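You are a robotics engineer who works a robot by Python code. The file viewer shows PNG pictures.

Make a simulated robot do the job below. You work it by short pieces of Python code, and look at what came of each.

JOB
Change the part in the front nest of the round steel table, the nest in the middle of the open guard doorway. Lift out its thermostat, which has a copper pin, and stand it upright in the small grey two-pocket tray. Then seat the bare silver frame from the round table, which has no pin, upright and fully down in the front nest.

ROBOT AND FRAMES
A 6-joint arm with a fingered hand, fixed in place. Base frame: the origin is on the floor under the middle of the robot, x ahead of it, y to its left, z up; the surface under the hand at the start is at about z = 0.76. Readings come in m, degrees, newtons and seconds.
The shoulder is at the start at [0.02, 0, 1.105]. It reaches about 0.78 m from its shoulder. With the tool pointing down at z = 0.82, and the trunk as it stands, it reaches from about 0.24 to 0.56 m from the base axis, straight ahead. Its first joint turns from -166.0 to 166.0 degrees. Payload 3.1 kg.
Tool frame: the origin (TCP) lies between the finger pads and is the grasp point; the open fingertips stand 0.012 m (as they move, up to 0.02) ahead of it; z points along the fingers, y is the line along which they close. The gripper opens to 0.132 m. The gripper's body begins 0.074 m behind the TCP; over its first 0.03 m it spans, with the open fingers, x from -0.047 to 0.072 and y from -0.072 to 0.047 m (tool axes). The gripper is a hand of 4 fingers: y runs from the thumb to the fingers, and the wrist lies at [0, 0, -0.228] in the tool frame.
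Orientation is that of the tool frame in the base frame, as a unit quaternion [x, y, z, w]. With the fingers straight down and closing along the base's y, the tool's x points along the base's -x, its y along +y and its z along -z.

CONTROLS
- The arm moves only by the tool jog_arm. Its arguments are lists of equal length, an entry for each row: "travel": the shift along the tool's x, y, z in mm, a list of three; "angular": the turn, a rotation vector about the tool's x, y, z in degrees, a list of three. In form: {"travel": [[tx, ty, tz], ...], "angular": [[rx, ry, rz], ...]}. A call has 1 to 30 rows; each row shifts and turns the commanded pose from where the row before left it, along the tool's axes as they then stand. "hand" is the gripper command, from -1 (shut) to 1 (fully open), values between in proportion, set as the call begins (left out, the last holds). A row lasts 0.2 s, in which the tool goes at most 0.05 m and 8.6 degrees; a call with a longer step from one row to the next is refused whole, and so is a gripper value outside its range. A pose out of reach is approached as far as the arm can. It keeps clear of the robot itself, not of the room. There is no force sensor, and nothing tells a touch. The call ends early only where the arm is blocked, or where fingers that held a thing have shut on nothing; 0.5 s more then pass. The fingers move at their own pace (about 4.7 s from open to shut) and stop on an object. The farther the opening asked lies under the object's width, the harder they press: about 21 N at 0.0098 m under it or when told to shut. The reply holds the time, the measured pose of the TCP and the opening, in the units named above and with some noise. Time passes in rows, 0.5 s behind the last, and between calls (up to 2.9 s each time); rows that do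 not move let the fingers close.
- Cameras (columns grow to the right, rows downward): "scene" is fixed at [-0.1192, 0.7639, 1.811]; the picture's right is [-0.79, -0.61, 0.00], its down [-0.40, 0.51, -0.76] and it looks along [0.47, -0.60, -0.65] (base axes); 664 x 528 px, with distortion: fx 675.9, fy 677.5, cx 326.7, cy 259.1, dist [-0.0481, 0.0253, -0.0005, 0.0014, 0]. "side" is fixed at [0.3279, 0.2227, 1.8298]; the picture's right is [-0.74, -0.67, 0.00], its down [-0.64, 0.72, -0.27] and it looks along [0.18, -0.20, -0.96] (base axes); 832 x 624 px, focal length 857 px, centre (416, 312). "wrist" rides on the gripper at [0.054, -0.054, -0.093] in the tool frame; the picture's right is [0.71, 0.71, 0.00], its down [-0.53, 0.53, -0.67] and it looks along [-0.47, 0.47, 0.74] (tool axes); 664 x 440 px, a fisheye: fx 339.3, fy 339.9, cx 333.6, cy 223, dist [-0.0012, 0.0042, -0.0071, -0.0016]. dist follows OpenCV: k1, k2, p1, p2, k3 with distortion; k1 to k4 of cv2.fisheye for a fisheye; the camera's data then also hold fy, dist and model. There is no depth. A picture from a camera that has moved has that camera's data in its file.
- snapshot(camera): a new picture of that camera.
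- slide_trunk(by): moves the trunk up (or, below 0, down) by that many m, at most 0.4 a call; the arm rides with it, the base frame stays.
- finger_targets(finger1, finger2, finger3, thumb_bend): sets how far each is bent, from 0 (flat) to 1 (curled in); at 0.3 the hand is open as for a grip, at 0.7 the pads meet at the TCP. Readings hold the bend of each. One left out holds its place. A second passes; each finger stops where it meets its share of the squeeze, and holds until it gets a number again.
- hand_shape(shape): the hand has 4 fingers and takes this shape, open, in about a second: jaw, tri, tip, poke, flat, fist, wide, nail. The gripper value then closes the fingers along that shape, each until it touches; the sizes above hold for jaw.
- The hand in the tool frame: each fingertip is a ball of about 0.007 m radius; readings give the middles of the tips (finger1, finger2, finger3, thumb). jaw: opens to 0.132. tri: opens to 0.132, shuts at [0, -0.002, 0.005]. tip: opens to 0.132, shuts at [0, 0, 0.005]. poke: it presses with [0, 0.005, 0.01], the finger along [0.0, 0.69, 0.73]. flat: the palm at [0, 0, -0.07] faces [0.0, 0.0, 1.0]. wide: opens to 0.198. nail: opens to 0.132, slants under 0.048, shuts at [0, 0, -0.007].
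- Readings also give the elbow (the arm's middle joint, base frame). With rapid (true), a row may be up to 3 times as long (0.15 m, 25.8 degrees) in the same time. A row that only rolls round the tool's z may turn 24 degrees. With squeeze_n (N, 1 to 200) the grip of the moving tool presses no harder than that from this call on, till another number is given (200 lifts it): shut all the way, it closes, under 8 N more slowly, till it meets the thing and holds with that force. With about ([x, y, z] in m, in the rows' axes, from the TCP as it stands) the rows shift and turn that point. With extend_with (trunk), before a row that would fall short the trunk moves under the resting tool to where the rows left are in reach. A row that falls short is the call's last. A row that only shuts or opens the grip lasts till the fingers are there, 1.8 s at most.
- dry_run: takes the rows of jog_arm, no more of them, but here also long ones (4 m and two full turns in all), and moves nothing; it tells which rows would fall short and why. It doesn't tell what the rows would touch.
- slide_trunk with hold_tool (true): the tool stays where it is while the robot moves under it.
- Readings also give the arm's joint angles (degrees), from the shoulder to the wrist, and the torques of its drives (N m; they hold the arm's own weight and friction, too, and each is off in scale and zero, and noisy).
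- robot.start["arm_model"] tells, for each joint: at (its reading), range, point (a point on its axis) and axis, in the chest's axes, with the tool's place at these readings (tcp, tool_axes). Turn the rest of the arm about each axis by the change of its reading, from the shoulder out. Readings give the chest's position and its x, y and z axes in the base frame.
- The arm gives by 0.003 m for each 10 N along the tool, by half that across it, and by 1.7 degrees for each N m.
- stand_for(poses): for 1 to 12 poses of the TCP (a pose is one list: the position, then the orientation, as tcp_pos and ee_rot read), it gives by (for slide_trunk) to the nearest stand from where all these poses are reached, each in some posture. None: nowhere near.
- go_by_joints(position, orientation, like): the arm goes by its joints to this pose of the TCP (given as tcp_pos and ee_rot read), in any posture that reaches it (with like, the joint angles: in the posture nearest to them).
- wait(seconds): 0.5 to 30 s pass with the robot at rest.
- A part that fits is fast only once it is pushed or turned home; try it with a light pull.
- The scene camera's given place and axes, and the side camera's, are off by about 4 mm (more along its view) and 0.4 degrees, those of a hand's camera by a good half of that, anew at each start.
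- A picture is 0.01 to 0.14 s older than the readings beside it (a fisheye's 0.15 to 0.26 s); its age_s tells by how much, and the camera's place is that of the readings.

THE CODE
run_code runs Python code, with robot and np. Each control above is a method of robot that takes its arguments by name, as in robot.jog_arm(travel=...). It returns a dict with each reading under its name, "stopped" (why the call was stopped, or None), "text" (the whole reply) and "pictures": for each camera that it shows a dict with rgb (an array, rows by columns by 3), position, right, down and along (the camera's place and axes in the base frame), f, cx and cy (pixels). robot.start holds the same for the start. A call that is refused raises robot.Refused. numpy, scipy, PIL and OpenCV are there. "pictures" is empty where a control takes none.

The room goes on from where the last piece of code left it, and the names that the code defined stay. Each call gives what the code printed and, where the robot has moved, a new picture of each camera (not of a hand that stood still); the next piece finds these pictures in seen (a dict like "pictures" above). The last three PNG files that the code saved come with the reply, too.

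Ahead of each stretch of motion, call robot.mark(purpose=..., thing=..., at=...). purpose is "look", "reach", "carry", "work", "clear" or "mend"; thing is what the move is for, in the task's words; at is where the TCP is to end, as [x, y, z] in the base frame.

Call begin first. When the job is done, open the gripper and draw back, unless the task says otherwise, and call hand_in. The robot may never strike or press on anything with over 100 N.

Request:
begin()

```text
The code runs in /workdir/runs/start0.
clock: 0.0
tcp_pos: [0.4004, 0.1154, 1.2431]
ee_rot: [-0.001, 1.0, 0.001, -0.001]
opening: 0.1319
shape: jaw
bend: [0.3, 0.3, 0.3, 0.3]
fingertips: [[0.0719, 0.0007, 0.0048], [0.0003, 0.0717, 0.0053], [-0.0719, 0.0001, 0.0047], [0.0005, -0.0732, 0.0046]]
joint angles: [-16.6, 29.8, 0.0, 35.0, 0.0, 115.2, -73.3]
joint torques: [0.37, -12.16, 1.33, -4.06, -0.07, -0.05, 0.14]
elbow: [0.1788, 0.0458, 1.3236]
trunk travel left (down, up): [-0.229, 0.156]
chest position: [-0.0002, 0.002, 1.1035]
chest axes: [[1.0, -0.0002, -0.0011], [0.0002, 1.0, -0.001], [0.0011, 0.001, 1.0]]
at 0 s; pictures: scene, wrist, side
```

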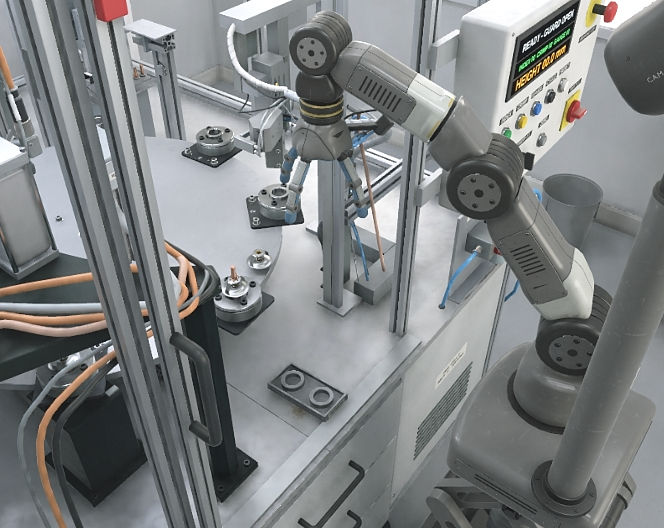

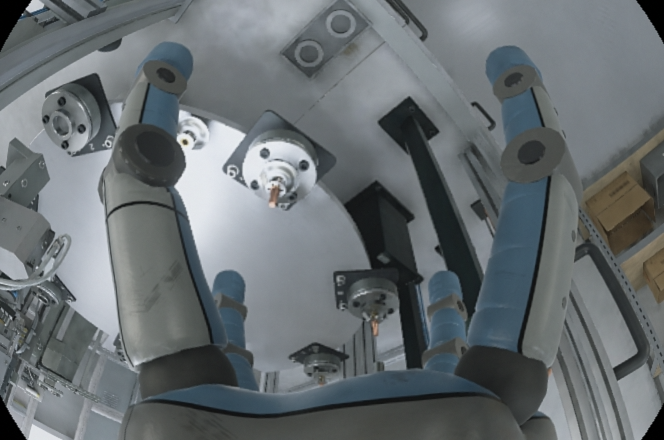

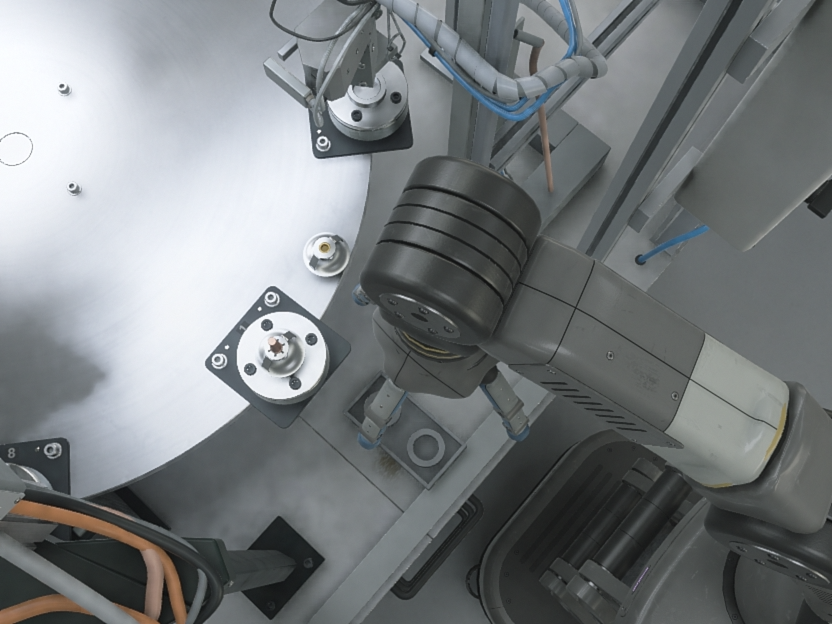

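```python
import cv2, json
from PIL import Image
S=robot.start
print({k:v for k,v in S.items() if k not in('pictures','text')})
for c,p in S['pictures'].items():
    print(c,{k:v for k,v in p.items() if k!='rgb'})
def crop(p,x0,y0,x1,y1,s,name):
    im=p['rgb'][y0:y1,x0:x1]
    im=cv2.resize(im,None,fx=s,fy=s,interpolation=cv2.INTER_CUBIC)
    Image.fromarray(im).save(name)
P=S['pictures']
crop(P['scene'],190,225,370,435,5,'a.png')
crop(P['side'],190,210,490,510,3.5,'b.png')
crop(P['wrist'],160,0,400,230,4,'c.png')
```

```text
{'stopped': None, 'clock': 0.0, 'tcp_pos': [0.4004, 0.1154, 1.2431], 'ee_rot': [-0.001, 1.0, 0.001, -0.001], 'opening': 0.1319, 'shape': 'jaw', 'bend': [0.3, 0.3, 0.3, 0.3], 'fingertips': [[0.0719, 0.0007, 0.0048], [0.0003, 0.0717, 0.0053], [-0.0719, 0.0001, 0.0047], [0.0005, -0.0732, 0.0046]], 'joint angles': [-16.6, 29.8, 0.0, 35.0, 0.0, 115.2, -73.3], 'joint torques': [0.37, -12.16, 1.33, -4.06, -0.07, -0.05, 0.14], 'elbow': [0.1788, 0.0458, 1.3236], 'trunk travel left (down, up)': [-0.229, 0.156], 'chest position': [-0.0002, 0.002, 1.1035], 'chest axes': [[1.0, -0.0002, -0.0011], [0.0002, 1.0, -0.001], [0.0011, 0.001, 1.0]], 'arm_model': {'at': [-16.64, 29.83, 0.0, 34.95, -0.01, 115.16, -73.35], 'range': [[-164.0, 164.0], [-84.0, 118.0], [0.0, 0.0], [2.0, 147.0], [-164.0, 164.0], [-115.0, 115.0], [-172.0, 172.0]], 'point': [[0.0189, -0.001, -0.1504], [0.0188, -0.0011, 0.0007], [0.058, 0.0105, 0.0723], [0.1774, 0.0461, 0.2225], [0.2386, 0.0643, 0.2899], [0.3978, 0.1119, 0.3684], [0.398, 0.112, 0.2984]], 'axis': [[0.0011, 0.001, -1.0], [-0.2863, 0.9581, 0.0007], [0.0, 0.0, 0.0], [-0.2863, 0.9581, 0.0007], [0.8663, 0.2586, 0.4273], [-0.2863, 0.9581, 0.0006], [0.0021, 0.0012, -1.0]], 'slides': [False, False, False, False, False, False, False], 'tcp':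 [0.3983, 0.1122, 0.1405], 'tool_axes': [[-1.0, 0.0002, -0.0021], [0.0002, 1.0, 0.0012], [0.0021, 0.0012, -1.0]]}}
scene {'position': array([-0.1192,  0.7639,  1.811 ]), 'right': array([-0.7886, -0.6149,  0.    ]), 'down': array([-0.3975,  0.5099, -0.7629]), 'along': array([ 0.4691, -0.6016, -0.6465]), 'f': 675.9, 'cx': 326.7, 'cy': 259.1, 'fy': 677.5, 'dist': array([-0.0481,  0.0253, -0.0005,  0.0014,  0.    ]), 'model': 'radial', 'age_s': 0.029}
wrist {'position': array([0.3455, 0.0604, 1.3339]), 'right': array([-0.707 ,  0.7072, -0.0013]), 'down': array([0.5257, 0.5268, 0.668 ]), 'along': array([ 0.473 ,  0.4715, -0.7443]), 'f': 339.3, 'cx': 333.6, 'cy': 223.0, 'fy': 339.9, 'dist': array([-0.0012,  0.0042, -0.0071, -0.0016]), 'model': 'fisheye', 'age_s': 0.186}
side {'position': array([0.3279, 0.2227, 1.8298]), 'right': array([-0.7448, -0.6673,  0.    ]), 'down': array([-0.6429,  0.7175, -0.268 ]), 'along': array([ 0.1788, -0.1996, -0.9634]), 'f': 857.2, 'cx': 416.0, 'cy': 312.0, 'age_s': 0.04}
at 0 s; pictures: a.png, b.png, c.png
```

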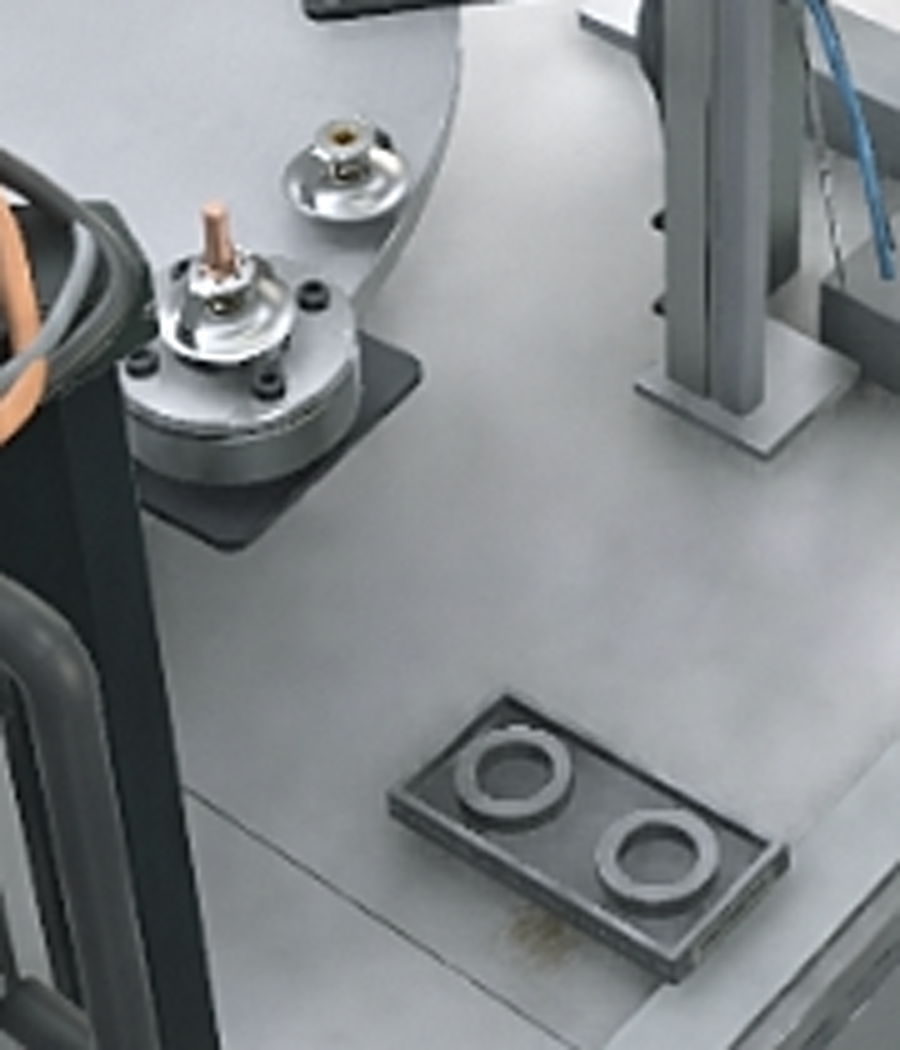

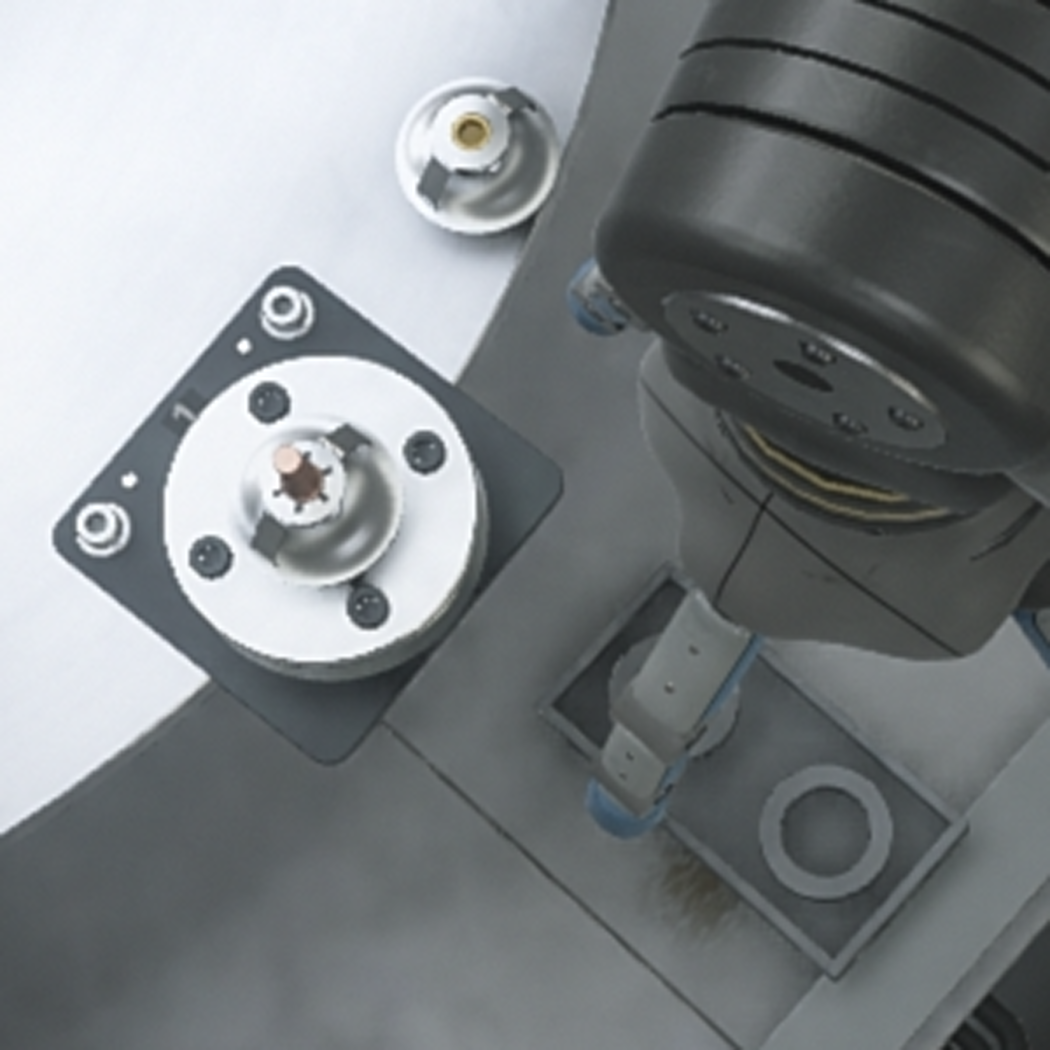

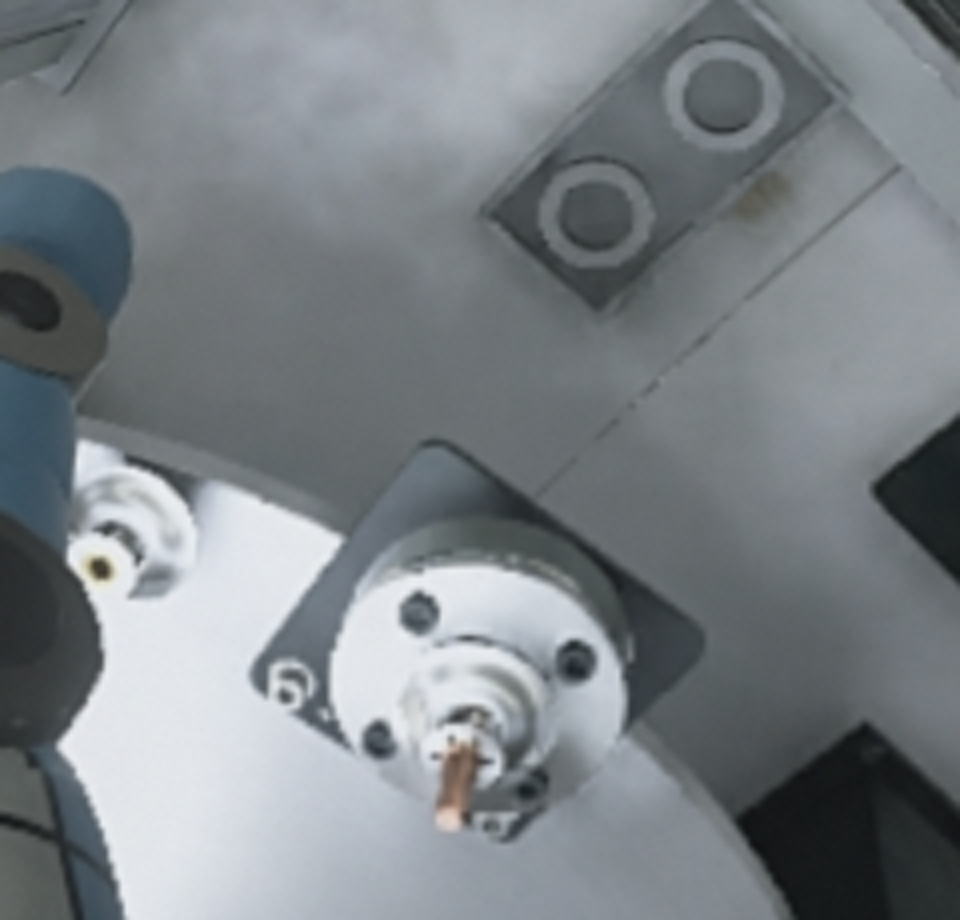

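```python
from scipy.spatial.transform import Rotation as Rot
from scipy.optimize import least_squares
def axes(p): return np.array([p['right'],p['down'],p['along']],float)
def Kof(p): return np.array([[p['f'],0,p['cx']],[0,p.get('fy',p['f']),p['cy']],[0,0,1.]])
def ray(p,u,v):
    K=Kof(p); pt=np.array([[[u,v]]],float)
    m=p.get('model')
    if m=='fisheye': n=cv2.fisheye.undistortPoints(pt,K,np.array(p['dist'],float))[0,0]
    elif m=='radial': n=cv2.undistortPoints(pt,K,np.array(p['dist'],float))[0,0]
    else: n=np.array([(u-K[0,2])/K[0,0],(v-K[1,2])/K[1,1]])
    d=axes(p).T@np.array([n[0],n[1],1]); return np.array(p['position'],float),d/np.linalg.norm(d)
def proj(p,X):
    X=np.atleast_2d(np.array(X,float)); c=(X-p['position'])@axes(p).T; K=Kof(p); m=p.get('model')
    if m=='fisheye':
        r=np.hypot(c[:,0],c[:,1]); th=np.arctan2(r,c[:,2]); k=p['dist']
        td=th*(1+k[0]*th**2+k[1]*th**4+k[2]*th**6+k[3]*th**8)
        n=c[:,:2]*(td/np.maximum(r,1e-9))[:,None]
        o=n*[K[0,0],K[1,1]]+K[:2,2]
    elif m=='radial': o=cv2.projectPoints(c,np.zeros(3),np.zeros(3),K,np.array(p['dist'],float))[0][:,0]
    else: o=c[:,:2]/c[:,2:]*[K[0,0],K[1,1]]+K[:2,2]
    return o
def tri(obs):
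    A=np.zeros((3,3));b=np.zeros(3);R=[]
    for p,u,v in obs:
        o,d=ray(p,u,v);M=np.eye(3)-np.outer(d,d);A+=M;b+=M@o;R.append((o,M))
    X=np.linalg.solve(A,b); return X.round(4),[round(np.linalg.norm(M@(X-o))*1000,1) for o,M in R]
def onz(p,u,v,z):
    o,d=ray(p,u,v); return o+d*(z-o[2])/d[2]
def snap(c,n=6):
    ps=[robot.snapshot(camera=c)['pictures'][c] for i in range(n)]
    q=dict(ps[-1]); q['rgb']=np.mean([p['rgb'].astype(float) for p in ps],0).round().astype(np.uint8)
    for k in('position','right','down','along'): q[k]=np.mean([p[k] for p in ps],0)
    return q
A={c:snap(c) for c in('scene','side','wrist')}
print({k:v for k,v in A['wrist'].items() if k!='rgb'})
def crop(p,x0,y0,x1,y1,s,name,pts=None,grid=10,gamma=1):
    im=p['rgb'][y0:y1,x0:x1]
    if gamma!=1: im=(255*(im/255.)**gamma).astype(np.uint8)
    im=cv2.resize(im,None,fx=s,fy=s,interpolation=cv2.INTER_CUBIC)
    if grid:
        for x in range((x0//grid+1)*grid,x1,grid):
            X=int((x-x0+.5)*s);cv2.line(im,(X,0),(X,8),(255,0,0),1);cv2.putText(im,str(x),(X-14,20),0,.4,(255,0,0),1)
        for y in range((y0//grid+1)*grid,y1,grid):
            Y=int((y-y0+.5)*s);cv2.line(im,(0,Y),(8,Y),(255,0,0),1);cv2.putText(im,str(y),(10,Y+4),0,.4,(255,0,0),1)
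    if pts is not None:
        for u,v in pts: cv2.circle(im,(int((u-x0+.5)*s),int((v-y0+.5)*s)),1,(255,0,0),-1)
    Image.fromarray(im).save(name)
crop(A['scene'],205,235,285,335,11,'a.png')
crop(A['side'],225,220,365,420,6,'b.png',gamma=2)
crop(A['wrist'],170,100,340,220,7,'c.png',gamma=2)
```

```text
{'position': array([0.3455, 0.0604, 1.3339]), 'right': array([-0.707 ,  0.7072, -0.0013]), 'down': array([0.5257, 0.5268, 0.668 ]), 'along': array([ 0.473 ,  0.4715, -0.7443]), 'f': 339.3, 'cx': 333.6, 'cy': 223.0, 'fy': 339.9, 'dist': array([-0.0012,  0.0042, -0.0071, -0.0016]), 'model': 'fisheye', 'age_s': 0.186}
at 0 s; pictures: a.png, b.png, c.png
```

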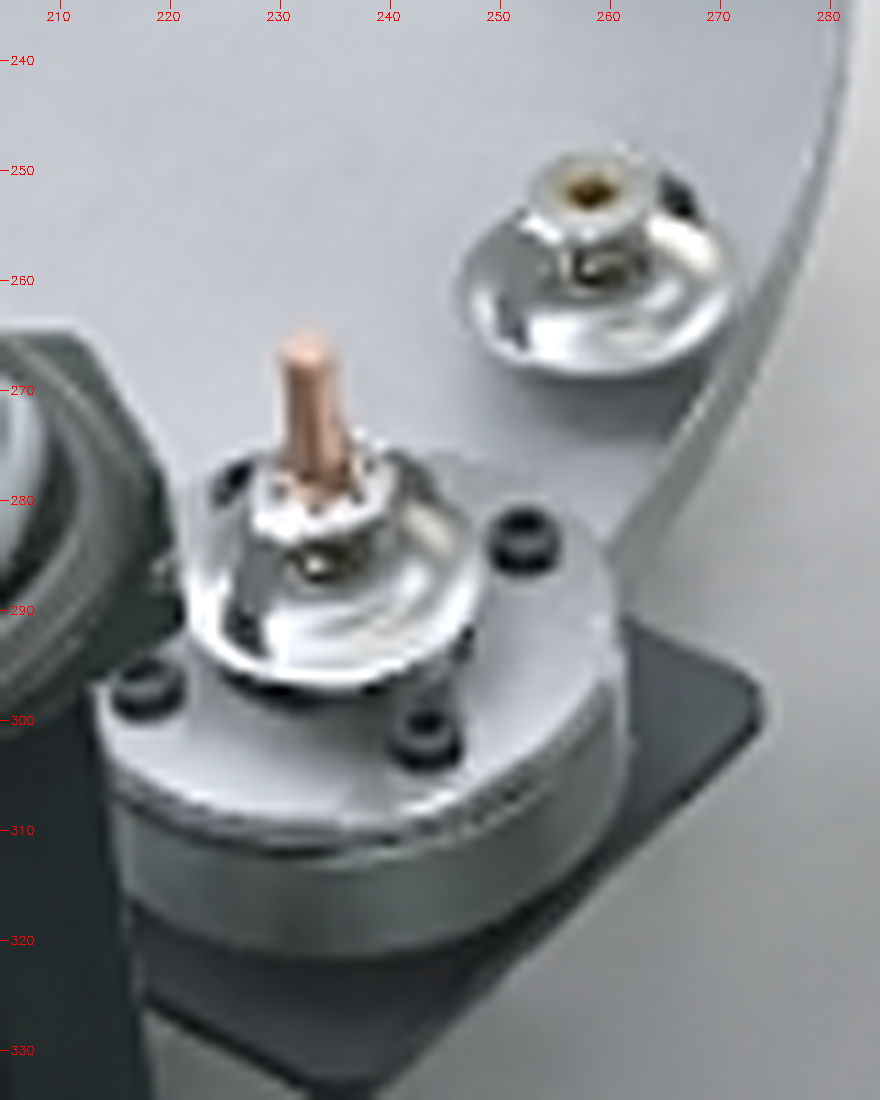

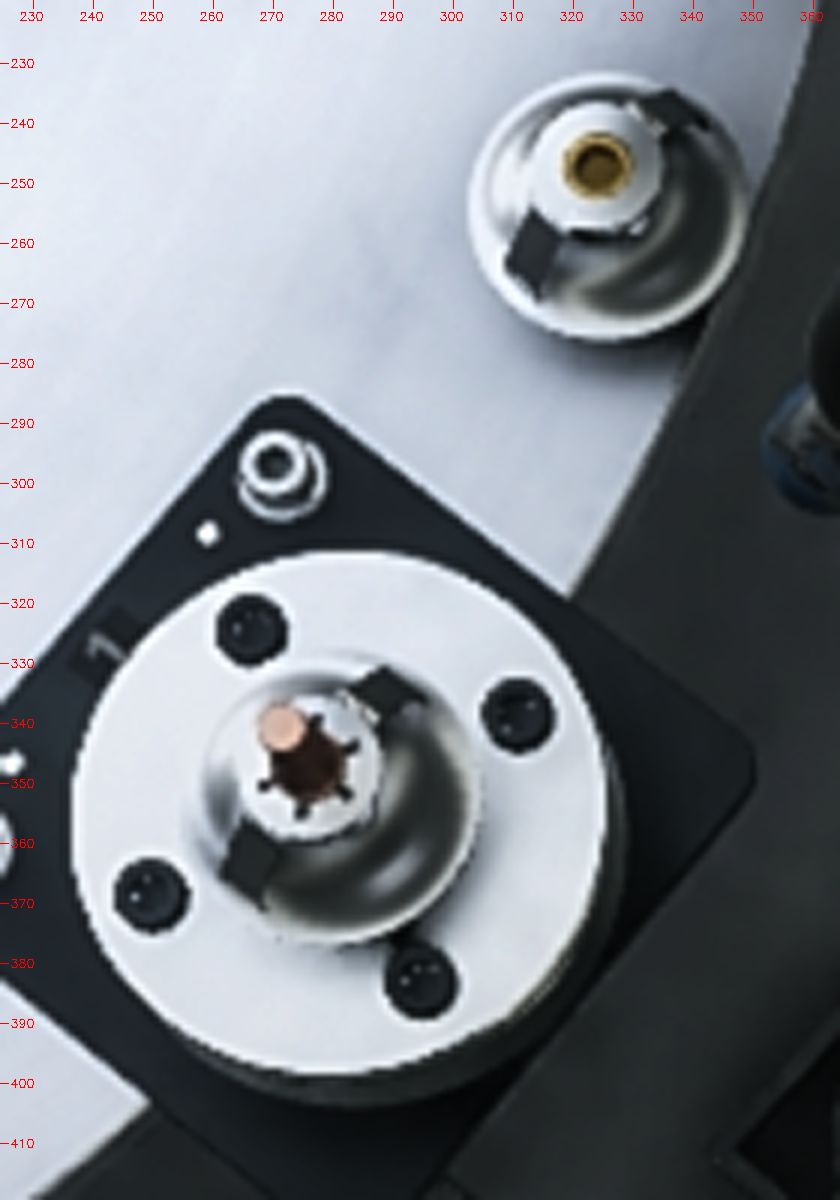

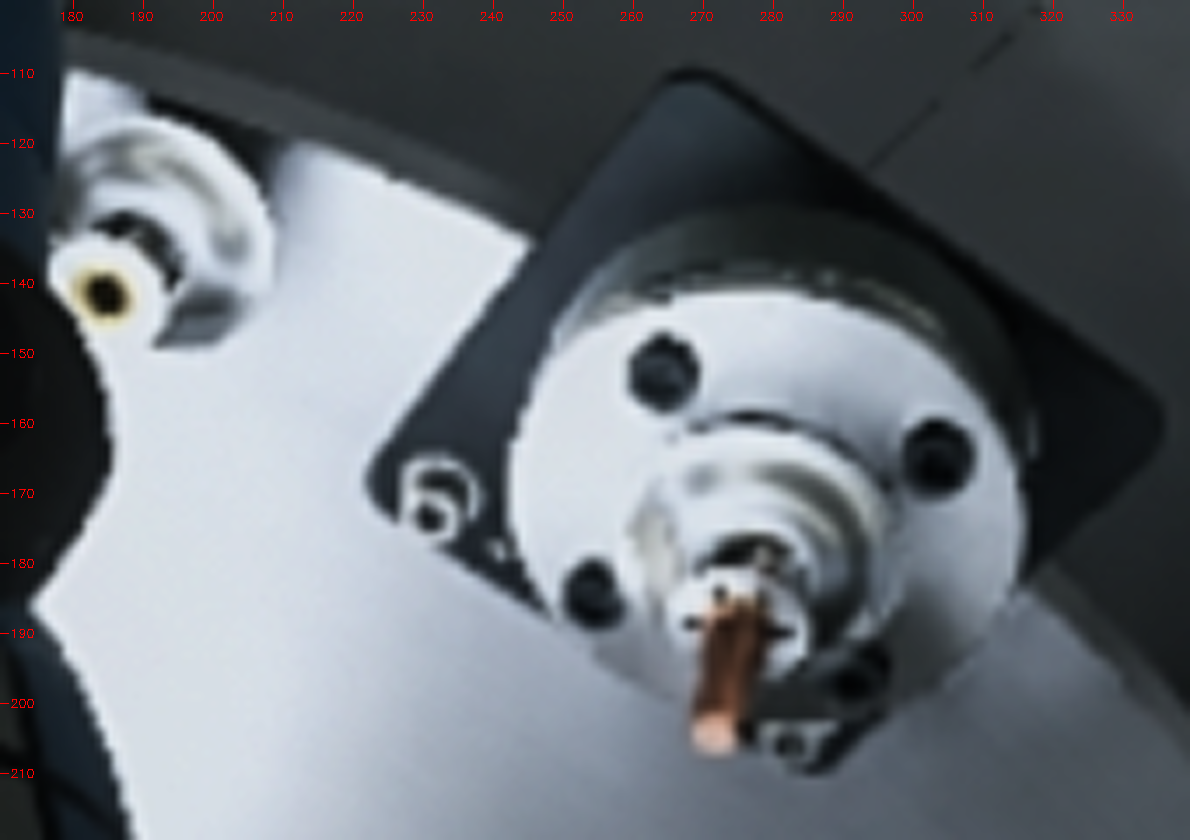

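```python
crop(A['scene'],260,355,355,425,11,'a.png')
crop(A['side'],335,360,475,495,7,'b.png')
crop(A['wrist'],270,0,380,90,9,'c.png')
```

```text
at 0 s; pictures: a.png, b.png, c.png
```

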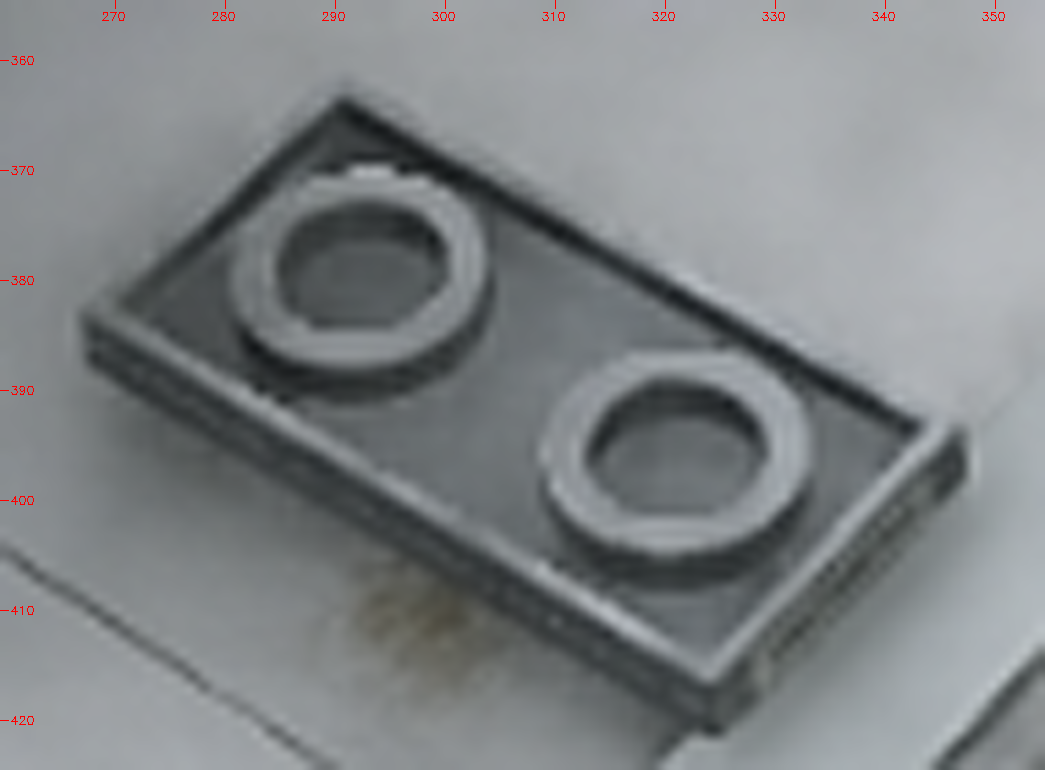

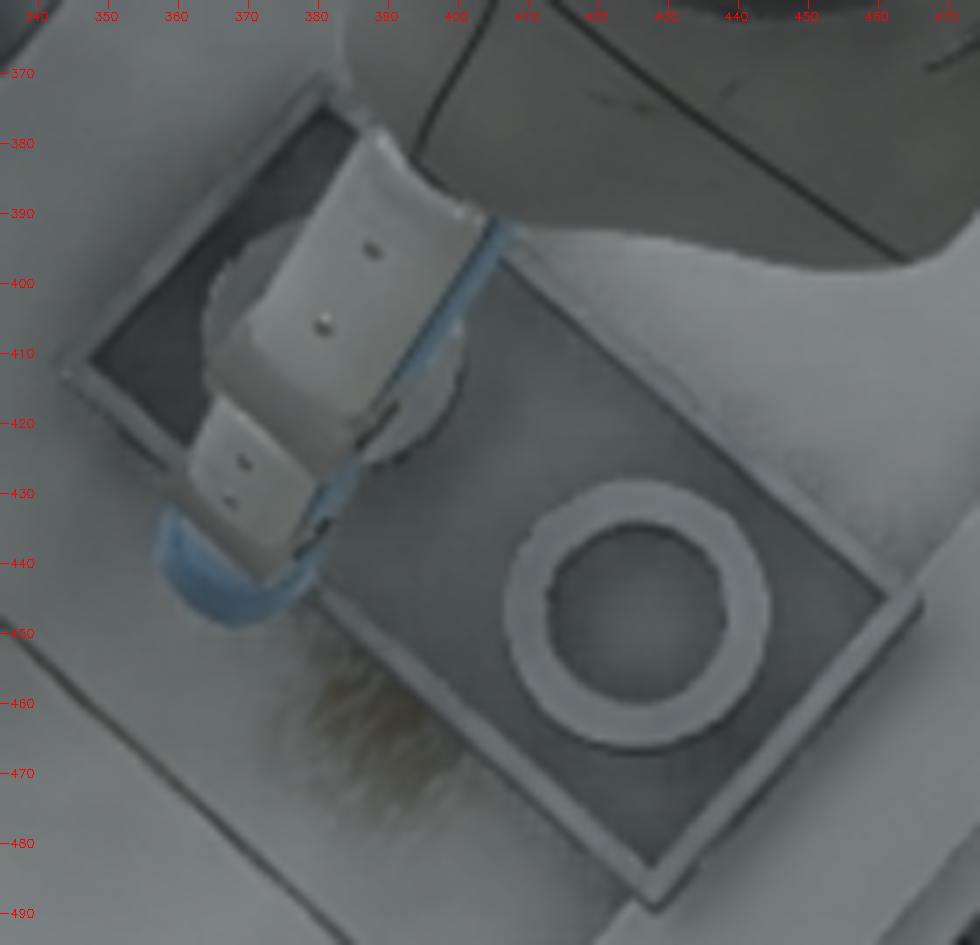

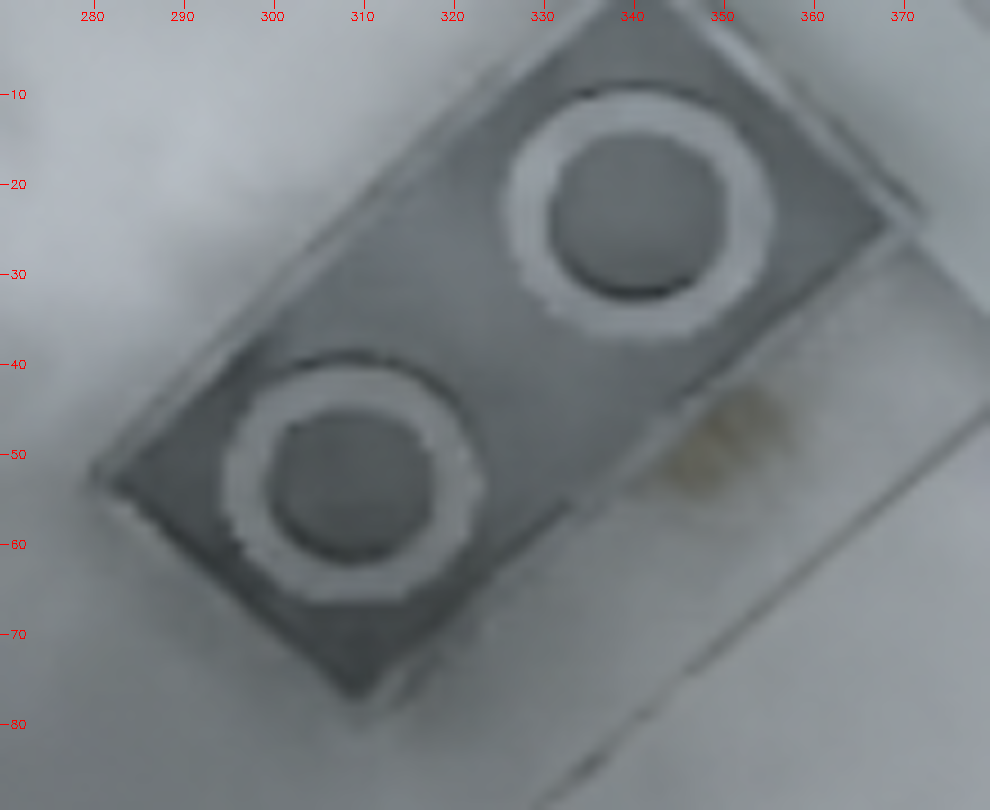

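```python
crop(A['scene'],180,115,310,235,8,'a.png')
crop(A['side'],300,50,420,165,8,'b.png')
crop(A['wrist'],30,65,125,165,9,'c.png')
```

```text
at 0 s; pictures: a.png, b.png, c.png
```

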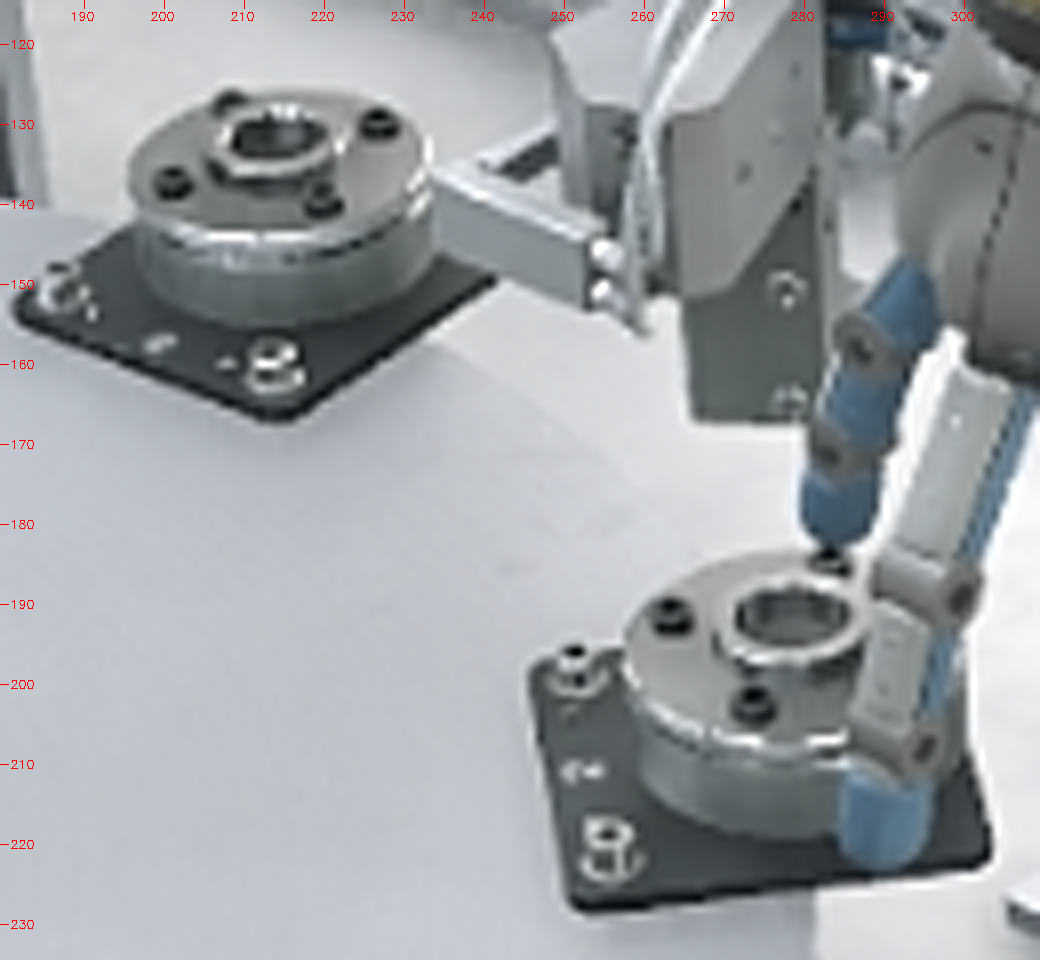

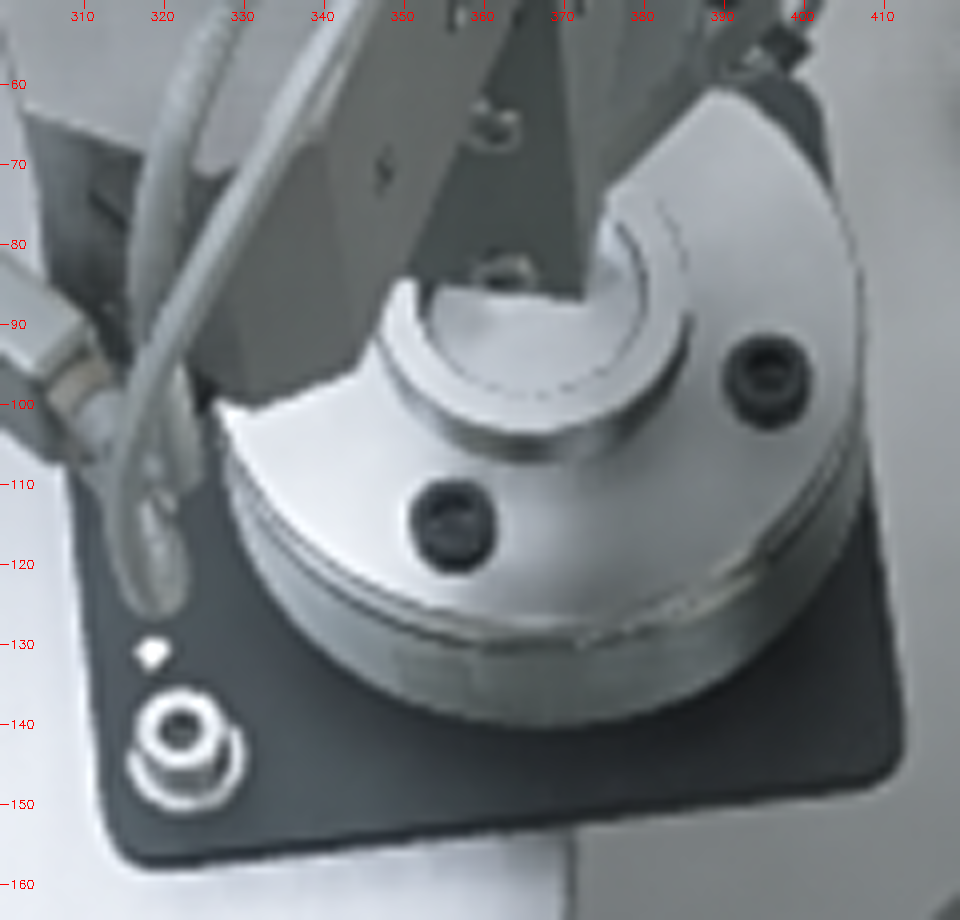

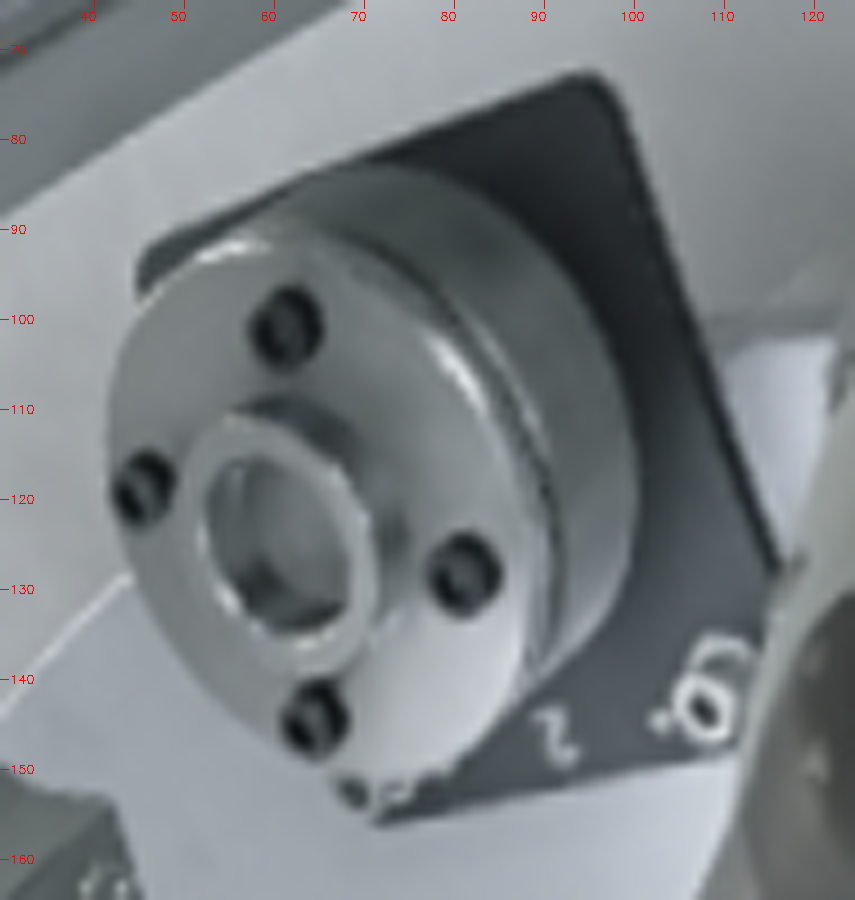

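```python
crop(A['wrist'],280,260,410,390,8,'a.png')
crop(A['scene'],270,100,400,240,7,'b.png')
crop(A['side'],340,270,540,460,5,'c.png')
```

```text
at 0 s; pictures: a.png, b.png, c.png
```

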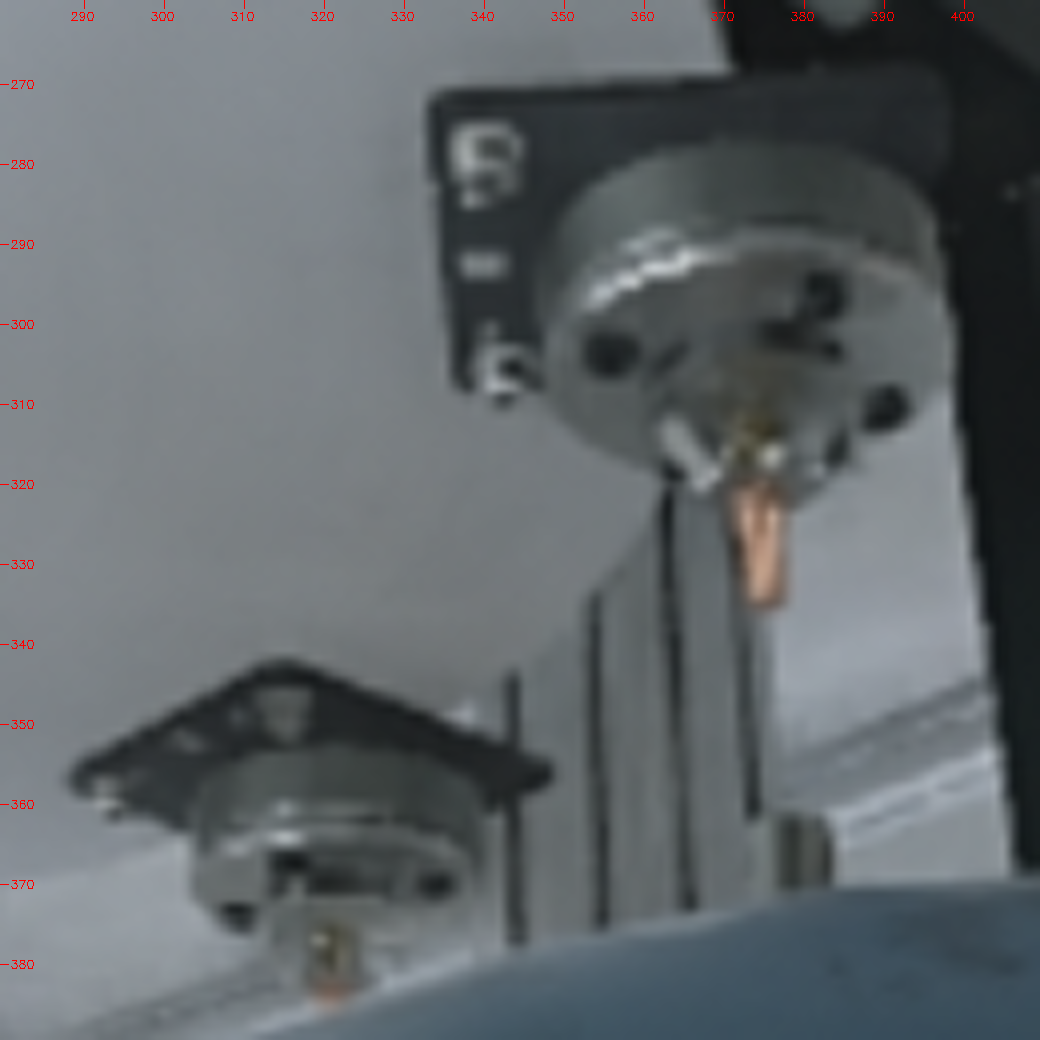

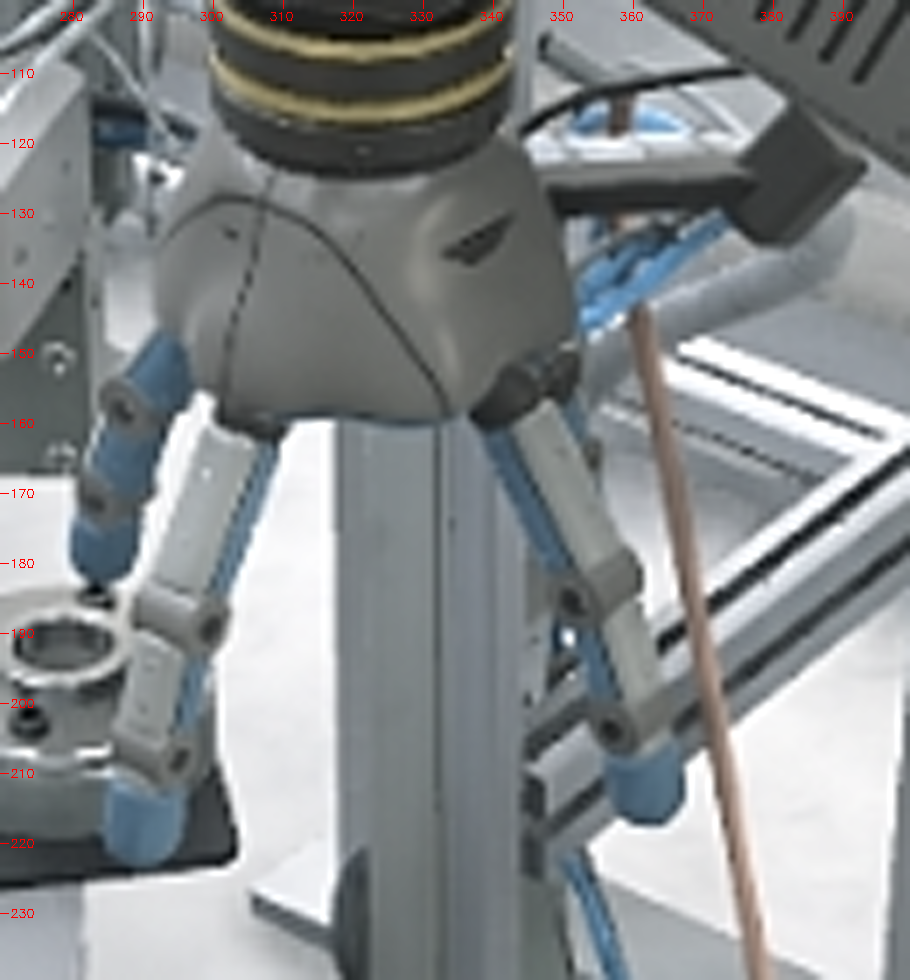

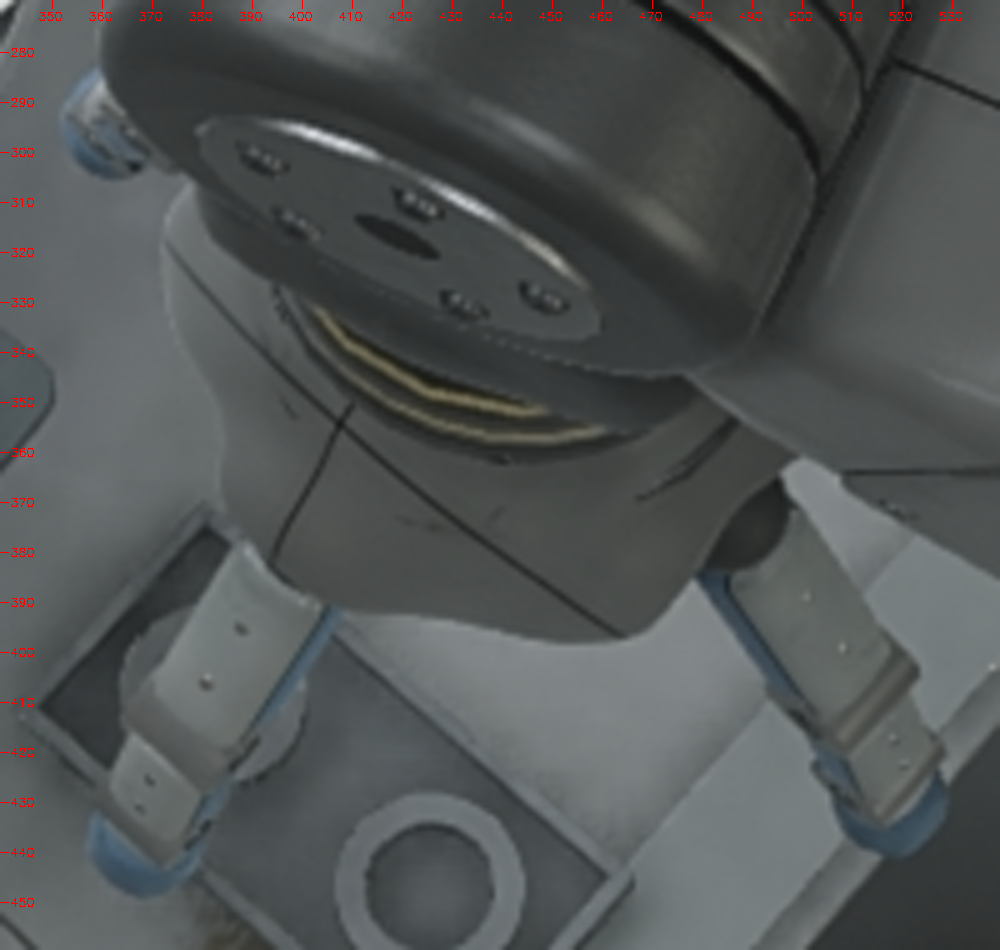

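```python
sc,sd,wr=A['scene'],A['side'],A['wrist']
F={'pin':[(232.4,266.5),(271.5,340.7),(271.7,204.0)],
'ftop':[(258.2,251.9),(324.1,246.9),(184.5,141.8)],
's1':[(252.3,282.6),(310.8,338.4),(264.3,153.6)],
's2':[(243.3,300.5),(294.7,382.5),(303.8,165.9)],
's3':[(218,296.2),(249.5,368.4),(292.7,196.8)],
's4':[None,(266.2,324.1),(254.3,185.2)],
'pk1':[(292.3,378.8),None,(308.7,53.5)],
'pk2':[(321,395.4),(425.5,447.0),(340.3,23.4)],
'b1':[None,(270.2,297.0),(231.2,173.4)],
'n2c':[(278.6,191.5),(366,85.5),(60.3,125)],
'n2b':[(255.5,218.6),(322.2,140.7),(107.8,143.2)],
'n2s':[(273.8,201.6),(356.2,114.6),(80.8,128.6)],
'tc1':[(324.3,417),(428,488),(371,24)],
'tc2':[(268.5,383),(344.5,411.5),(309.5,79.5)],
'tc3':[(290.7,362.7),(380.5,372),(280,52.7)],
}
for k,v in F.items():
    obs=[(p,*uv) for p,uv in zip((sc,sd,wr),v) if uv]
    print(k,tri(obs), tri(obs[:2])[0] if len(obs)==3 else '')
```

```text
pin (array([0.5522, 0.1718, 1.0507]), [np.float64(3.3), np.float64(2.2), np.float64(1.3)]) [0.5534 0.1704 1.0475]
ftop (array([0.6023, 0.0578, 0.9827]), [np.float64(3.2), np.float64(2.0), np.float64(1.3)]) [0.6027 0.0568 0.9807]
s1 (array([0.5401, 0.1403, 0.9967]), [np.float64(3.1), np.float64(2.5), np.float64(1.0)]) [0.5411 0.1389 0.9942]
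s2 (array([0.5206, 0.184 , 0.9973]), [np.float64(2.9), np.float64(2.7), np.float64(1.5)]) [0.5223 0.1821 0.9935]
s3 (array([0.5632, 0.2038, 0.9983]), [np.float64(3.6), np.float64(2.9), np.float64(1.8)]) [0.5654 0.2016 0.9935]
s4 (array([0.5863, 0.1602, 0.9954]), [np.float64(0.5), np.float64(0.5)]) 
pk1 (array([0.4677, 0.1245, 0.769 ]), [np.float64(1.6), np.float64(1.6)]) 
pk2 (array([0.3974, 0.1237, 0.771 ]), [np.float64(2.7), np.float64(3.5), np.float64(1.8)]) [0.3991 0.1217 0.7668]
b1 (array([0.6129, 0.134 , 0.9666]), [np.float64(0.2), np.float64(0.2)]) 
n2c (array([ 0.6929, -0.1072,  0.9953]), [np.float64(3.2), np.float64(2.9), np.float64(2.3)]) [ 0.693  -0.1071  0.9935]
n2b (array([ 0.6967, -0.0361,  0.9639]), [np.float64(3.0), np.float64(2.2), np.float64(2.2)]) [ 0.6966 -0.0361  0.9624]
n2s (array([ 0.6778, -0.0748,  0.9932]), [np.float64(2.7), np.float64(2.7), np.float64(1.6)]) [ 0.6776 -0.0744  0.9925]
tc1 (array([0.3624, 0.1584, 0.7688]), [np.float64(2.9), np.float64(3.3), np.float64(1.6)]) [0.3638 0.1565 0.7646]
tc2 (array([0.5039, 0.1577, 0.7615]), [np.float64(3.4), np.float64(2.6), np.float64(1.8)]) [0.5052 0.1557 0.7572]
tc3 (array([0.5043, 0.089 , 0.7584]), [np.float64(3.0), np.float64(3.3), np.float64(1.2)]) [0.5055 0.0877 0.7562]
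at 0 s; pictures: none, as the robot has not moved
```

```python
for i in range(3):
    r=robot.snapshot(camera='wrist'); print(r['text']); print(r['pictures']['wrist']['position'])
T0=np.array(S['tcp_pos']);R0=Rot.from_quat(S['ee_rot']).as_matrix()
tips=T0+np.array([[.0725,0,.005],[0,.0725,.005],[-.0725,0,.005],[0,-.0725,.005]])@R0.T
def ball(p,X,r=.007,n=24):
    d=X-p['position'];d/=np.linalg.norm(d);a=np.cross(d,[0.1,0.2,1]);a/=np.linalg.norm(a);b=np.cross(d,a)
    t=np.linspace(0,2*np.pi,n,endpoint=False);return proj(p,X+r*(np.outer(np.cos(t),a)+np.outer(np.sin(t),b)))
for p in(sc,sd,wr): print(proj(p,tips).round(1))
crop(sc,270,160,380,230,9,'a.png',np.vstack([ball(sc,t) for t in tips]))
crop(sd,340,270,540,460,5,'b.png',np.vstack([ball(sd,t) for t in tips]))
crop(wr,120,20,570,330,2.5,'c.png',np.vstack([ball(wr,t) for t in tips]),grid=20)
```

```text
taken
[0.3455 0.0604 1.3339]
taken
[0.3455 0.0604 1.3339]
taken
[0.3455 0.0604 1.3339]
[[358.9 209.2]
 [287.7 214.5]
 [282.3 175.2]
 [348.3 170.6]]
[[519.9 430.1]
 [371.4 438.5]
 [365.3 296.1]
 [507.2 288.3]]
[[501.3  78.3]
 [439.9 289.1]
 [228.9 288.8]
 [167.2  78.4]]
at 0 s; pictures: a.png, b.png, c.png
```

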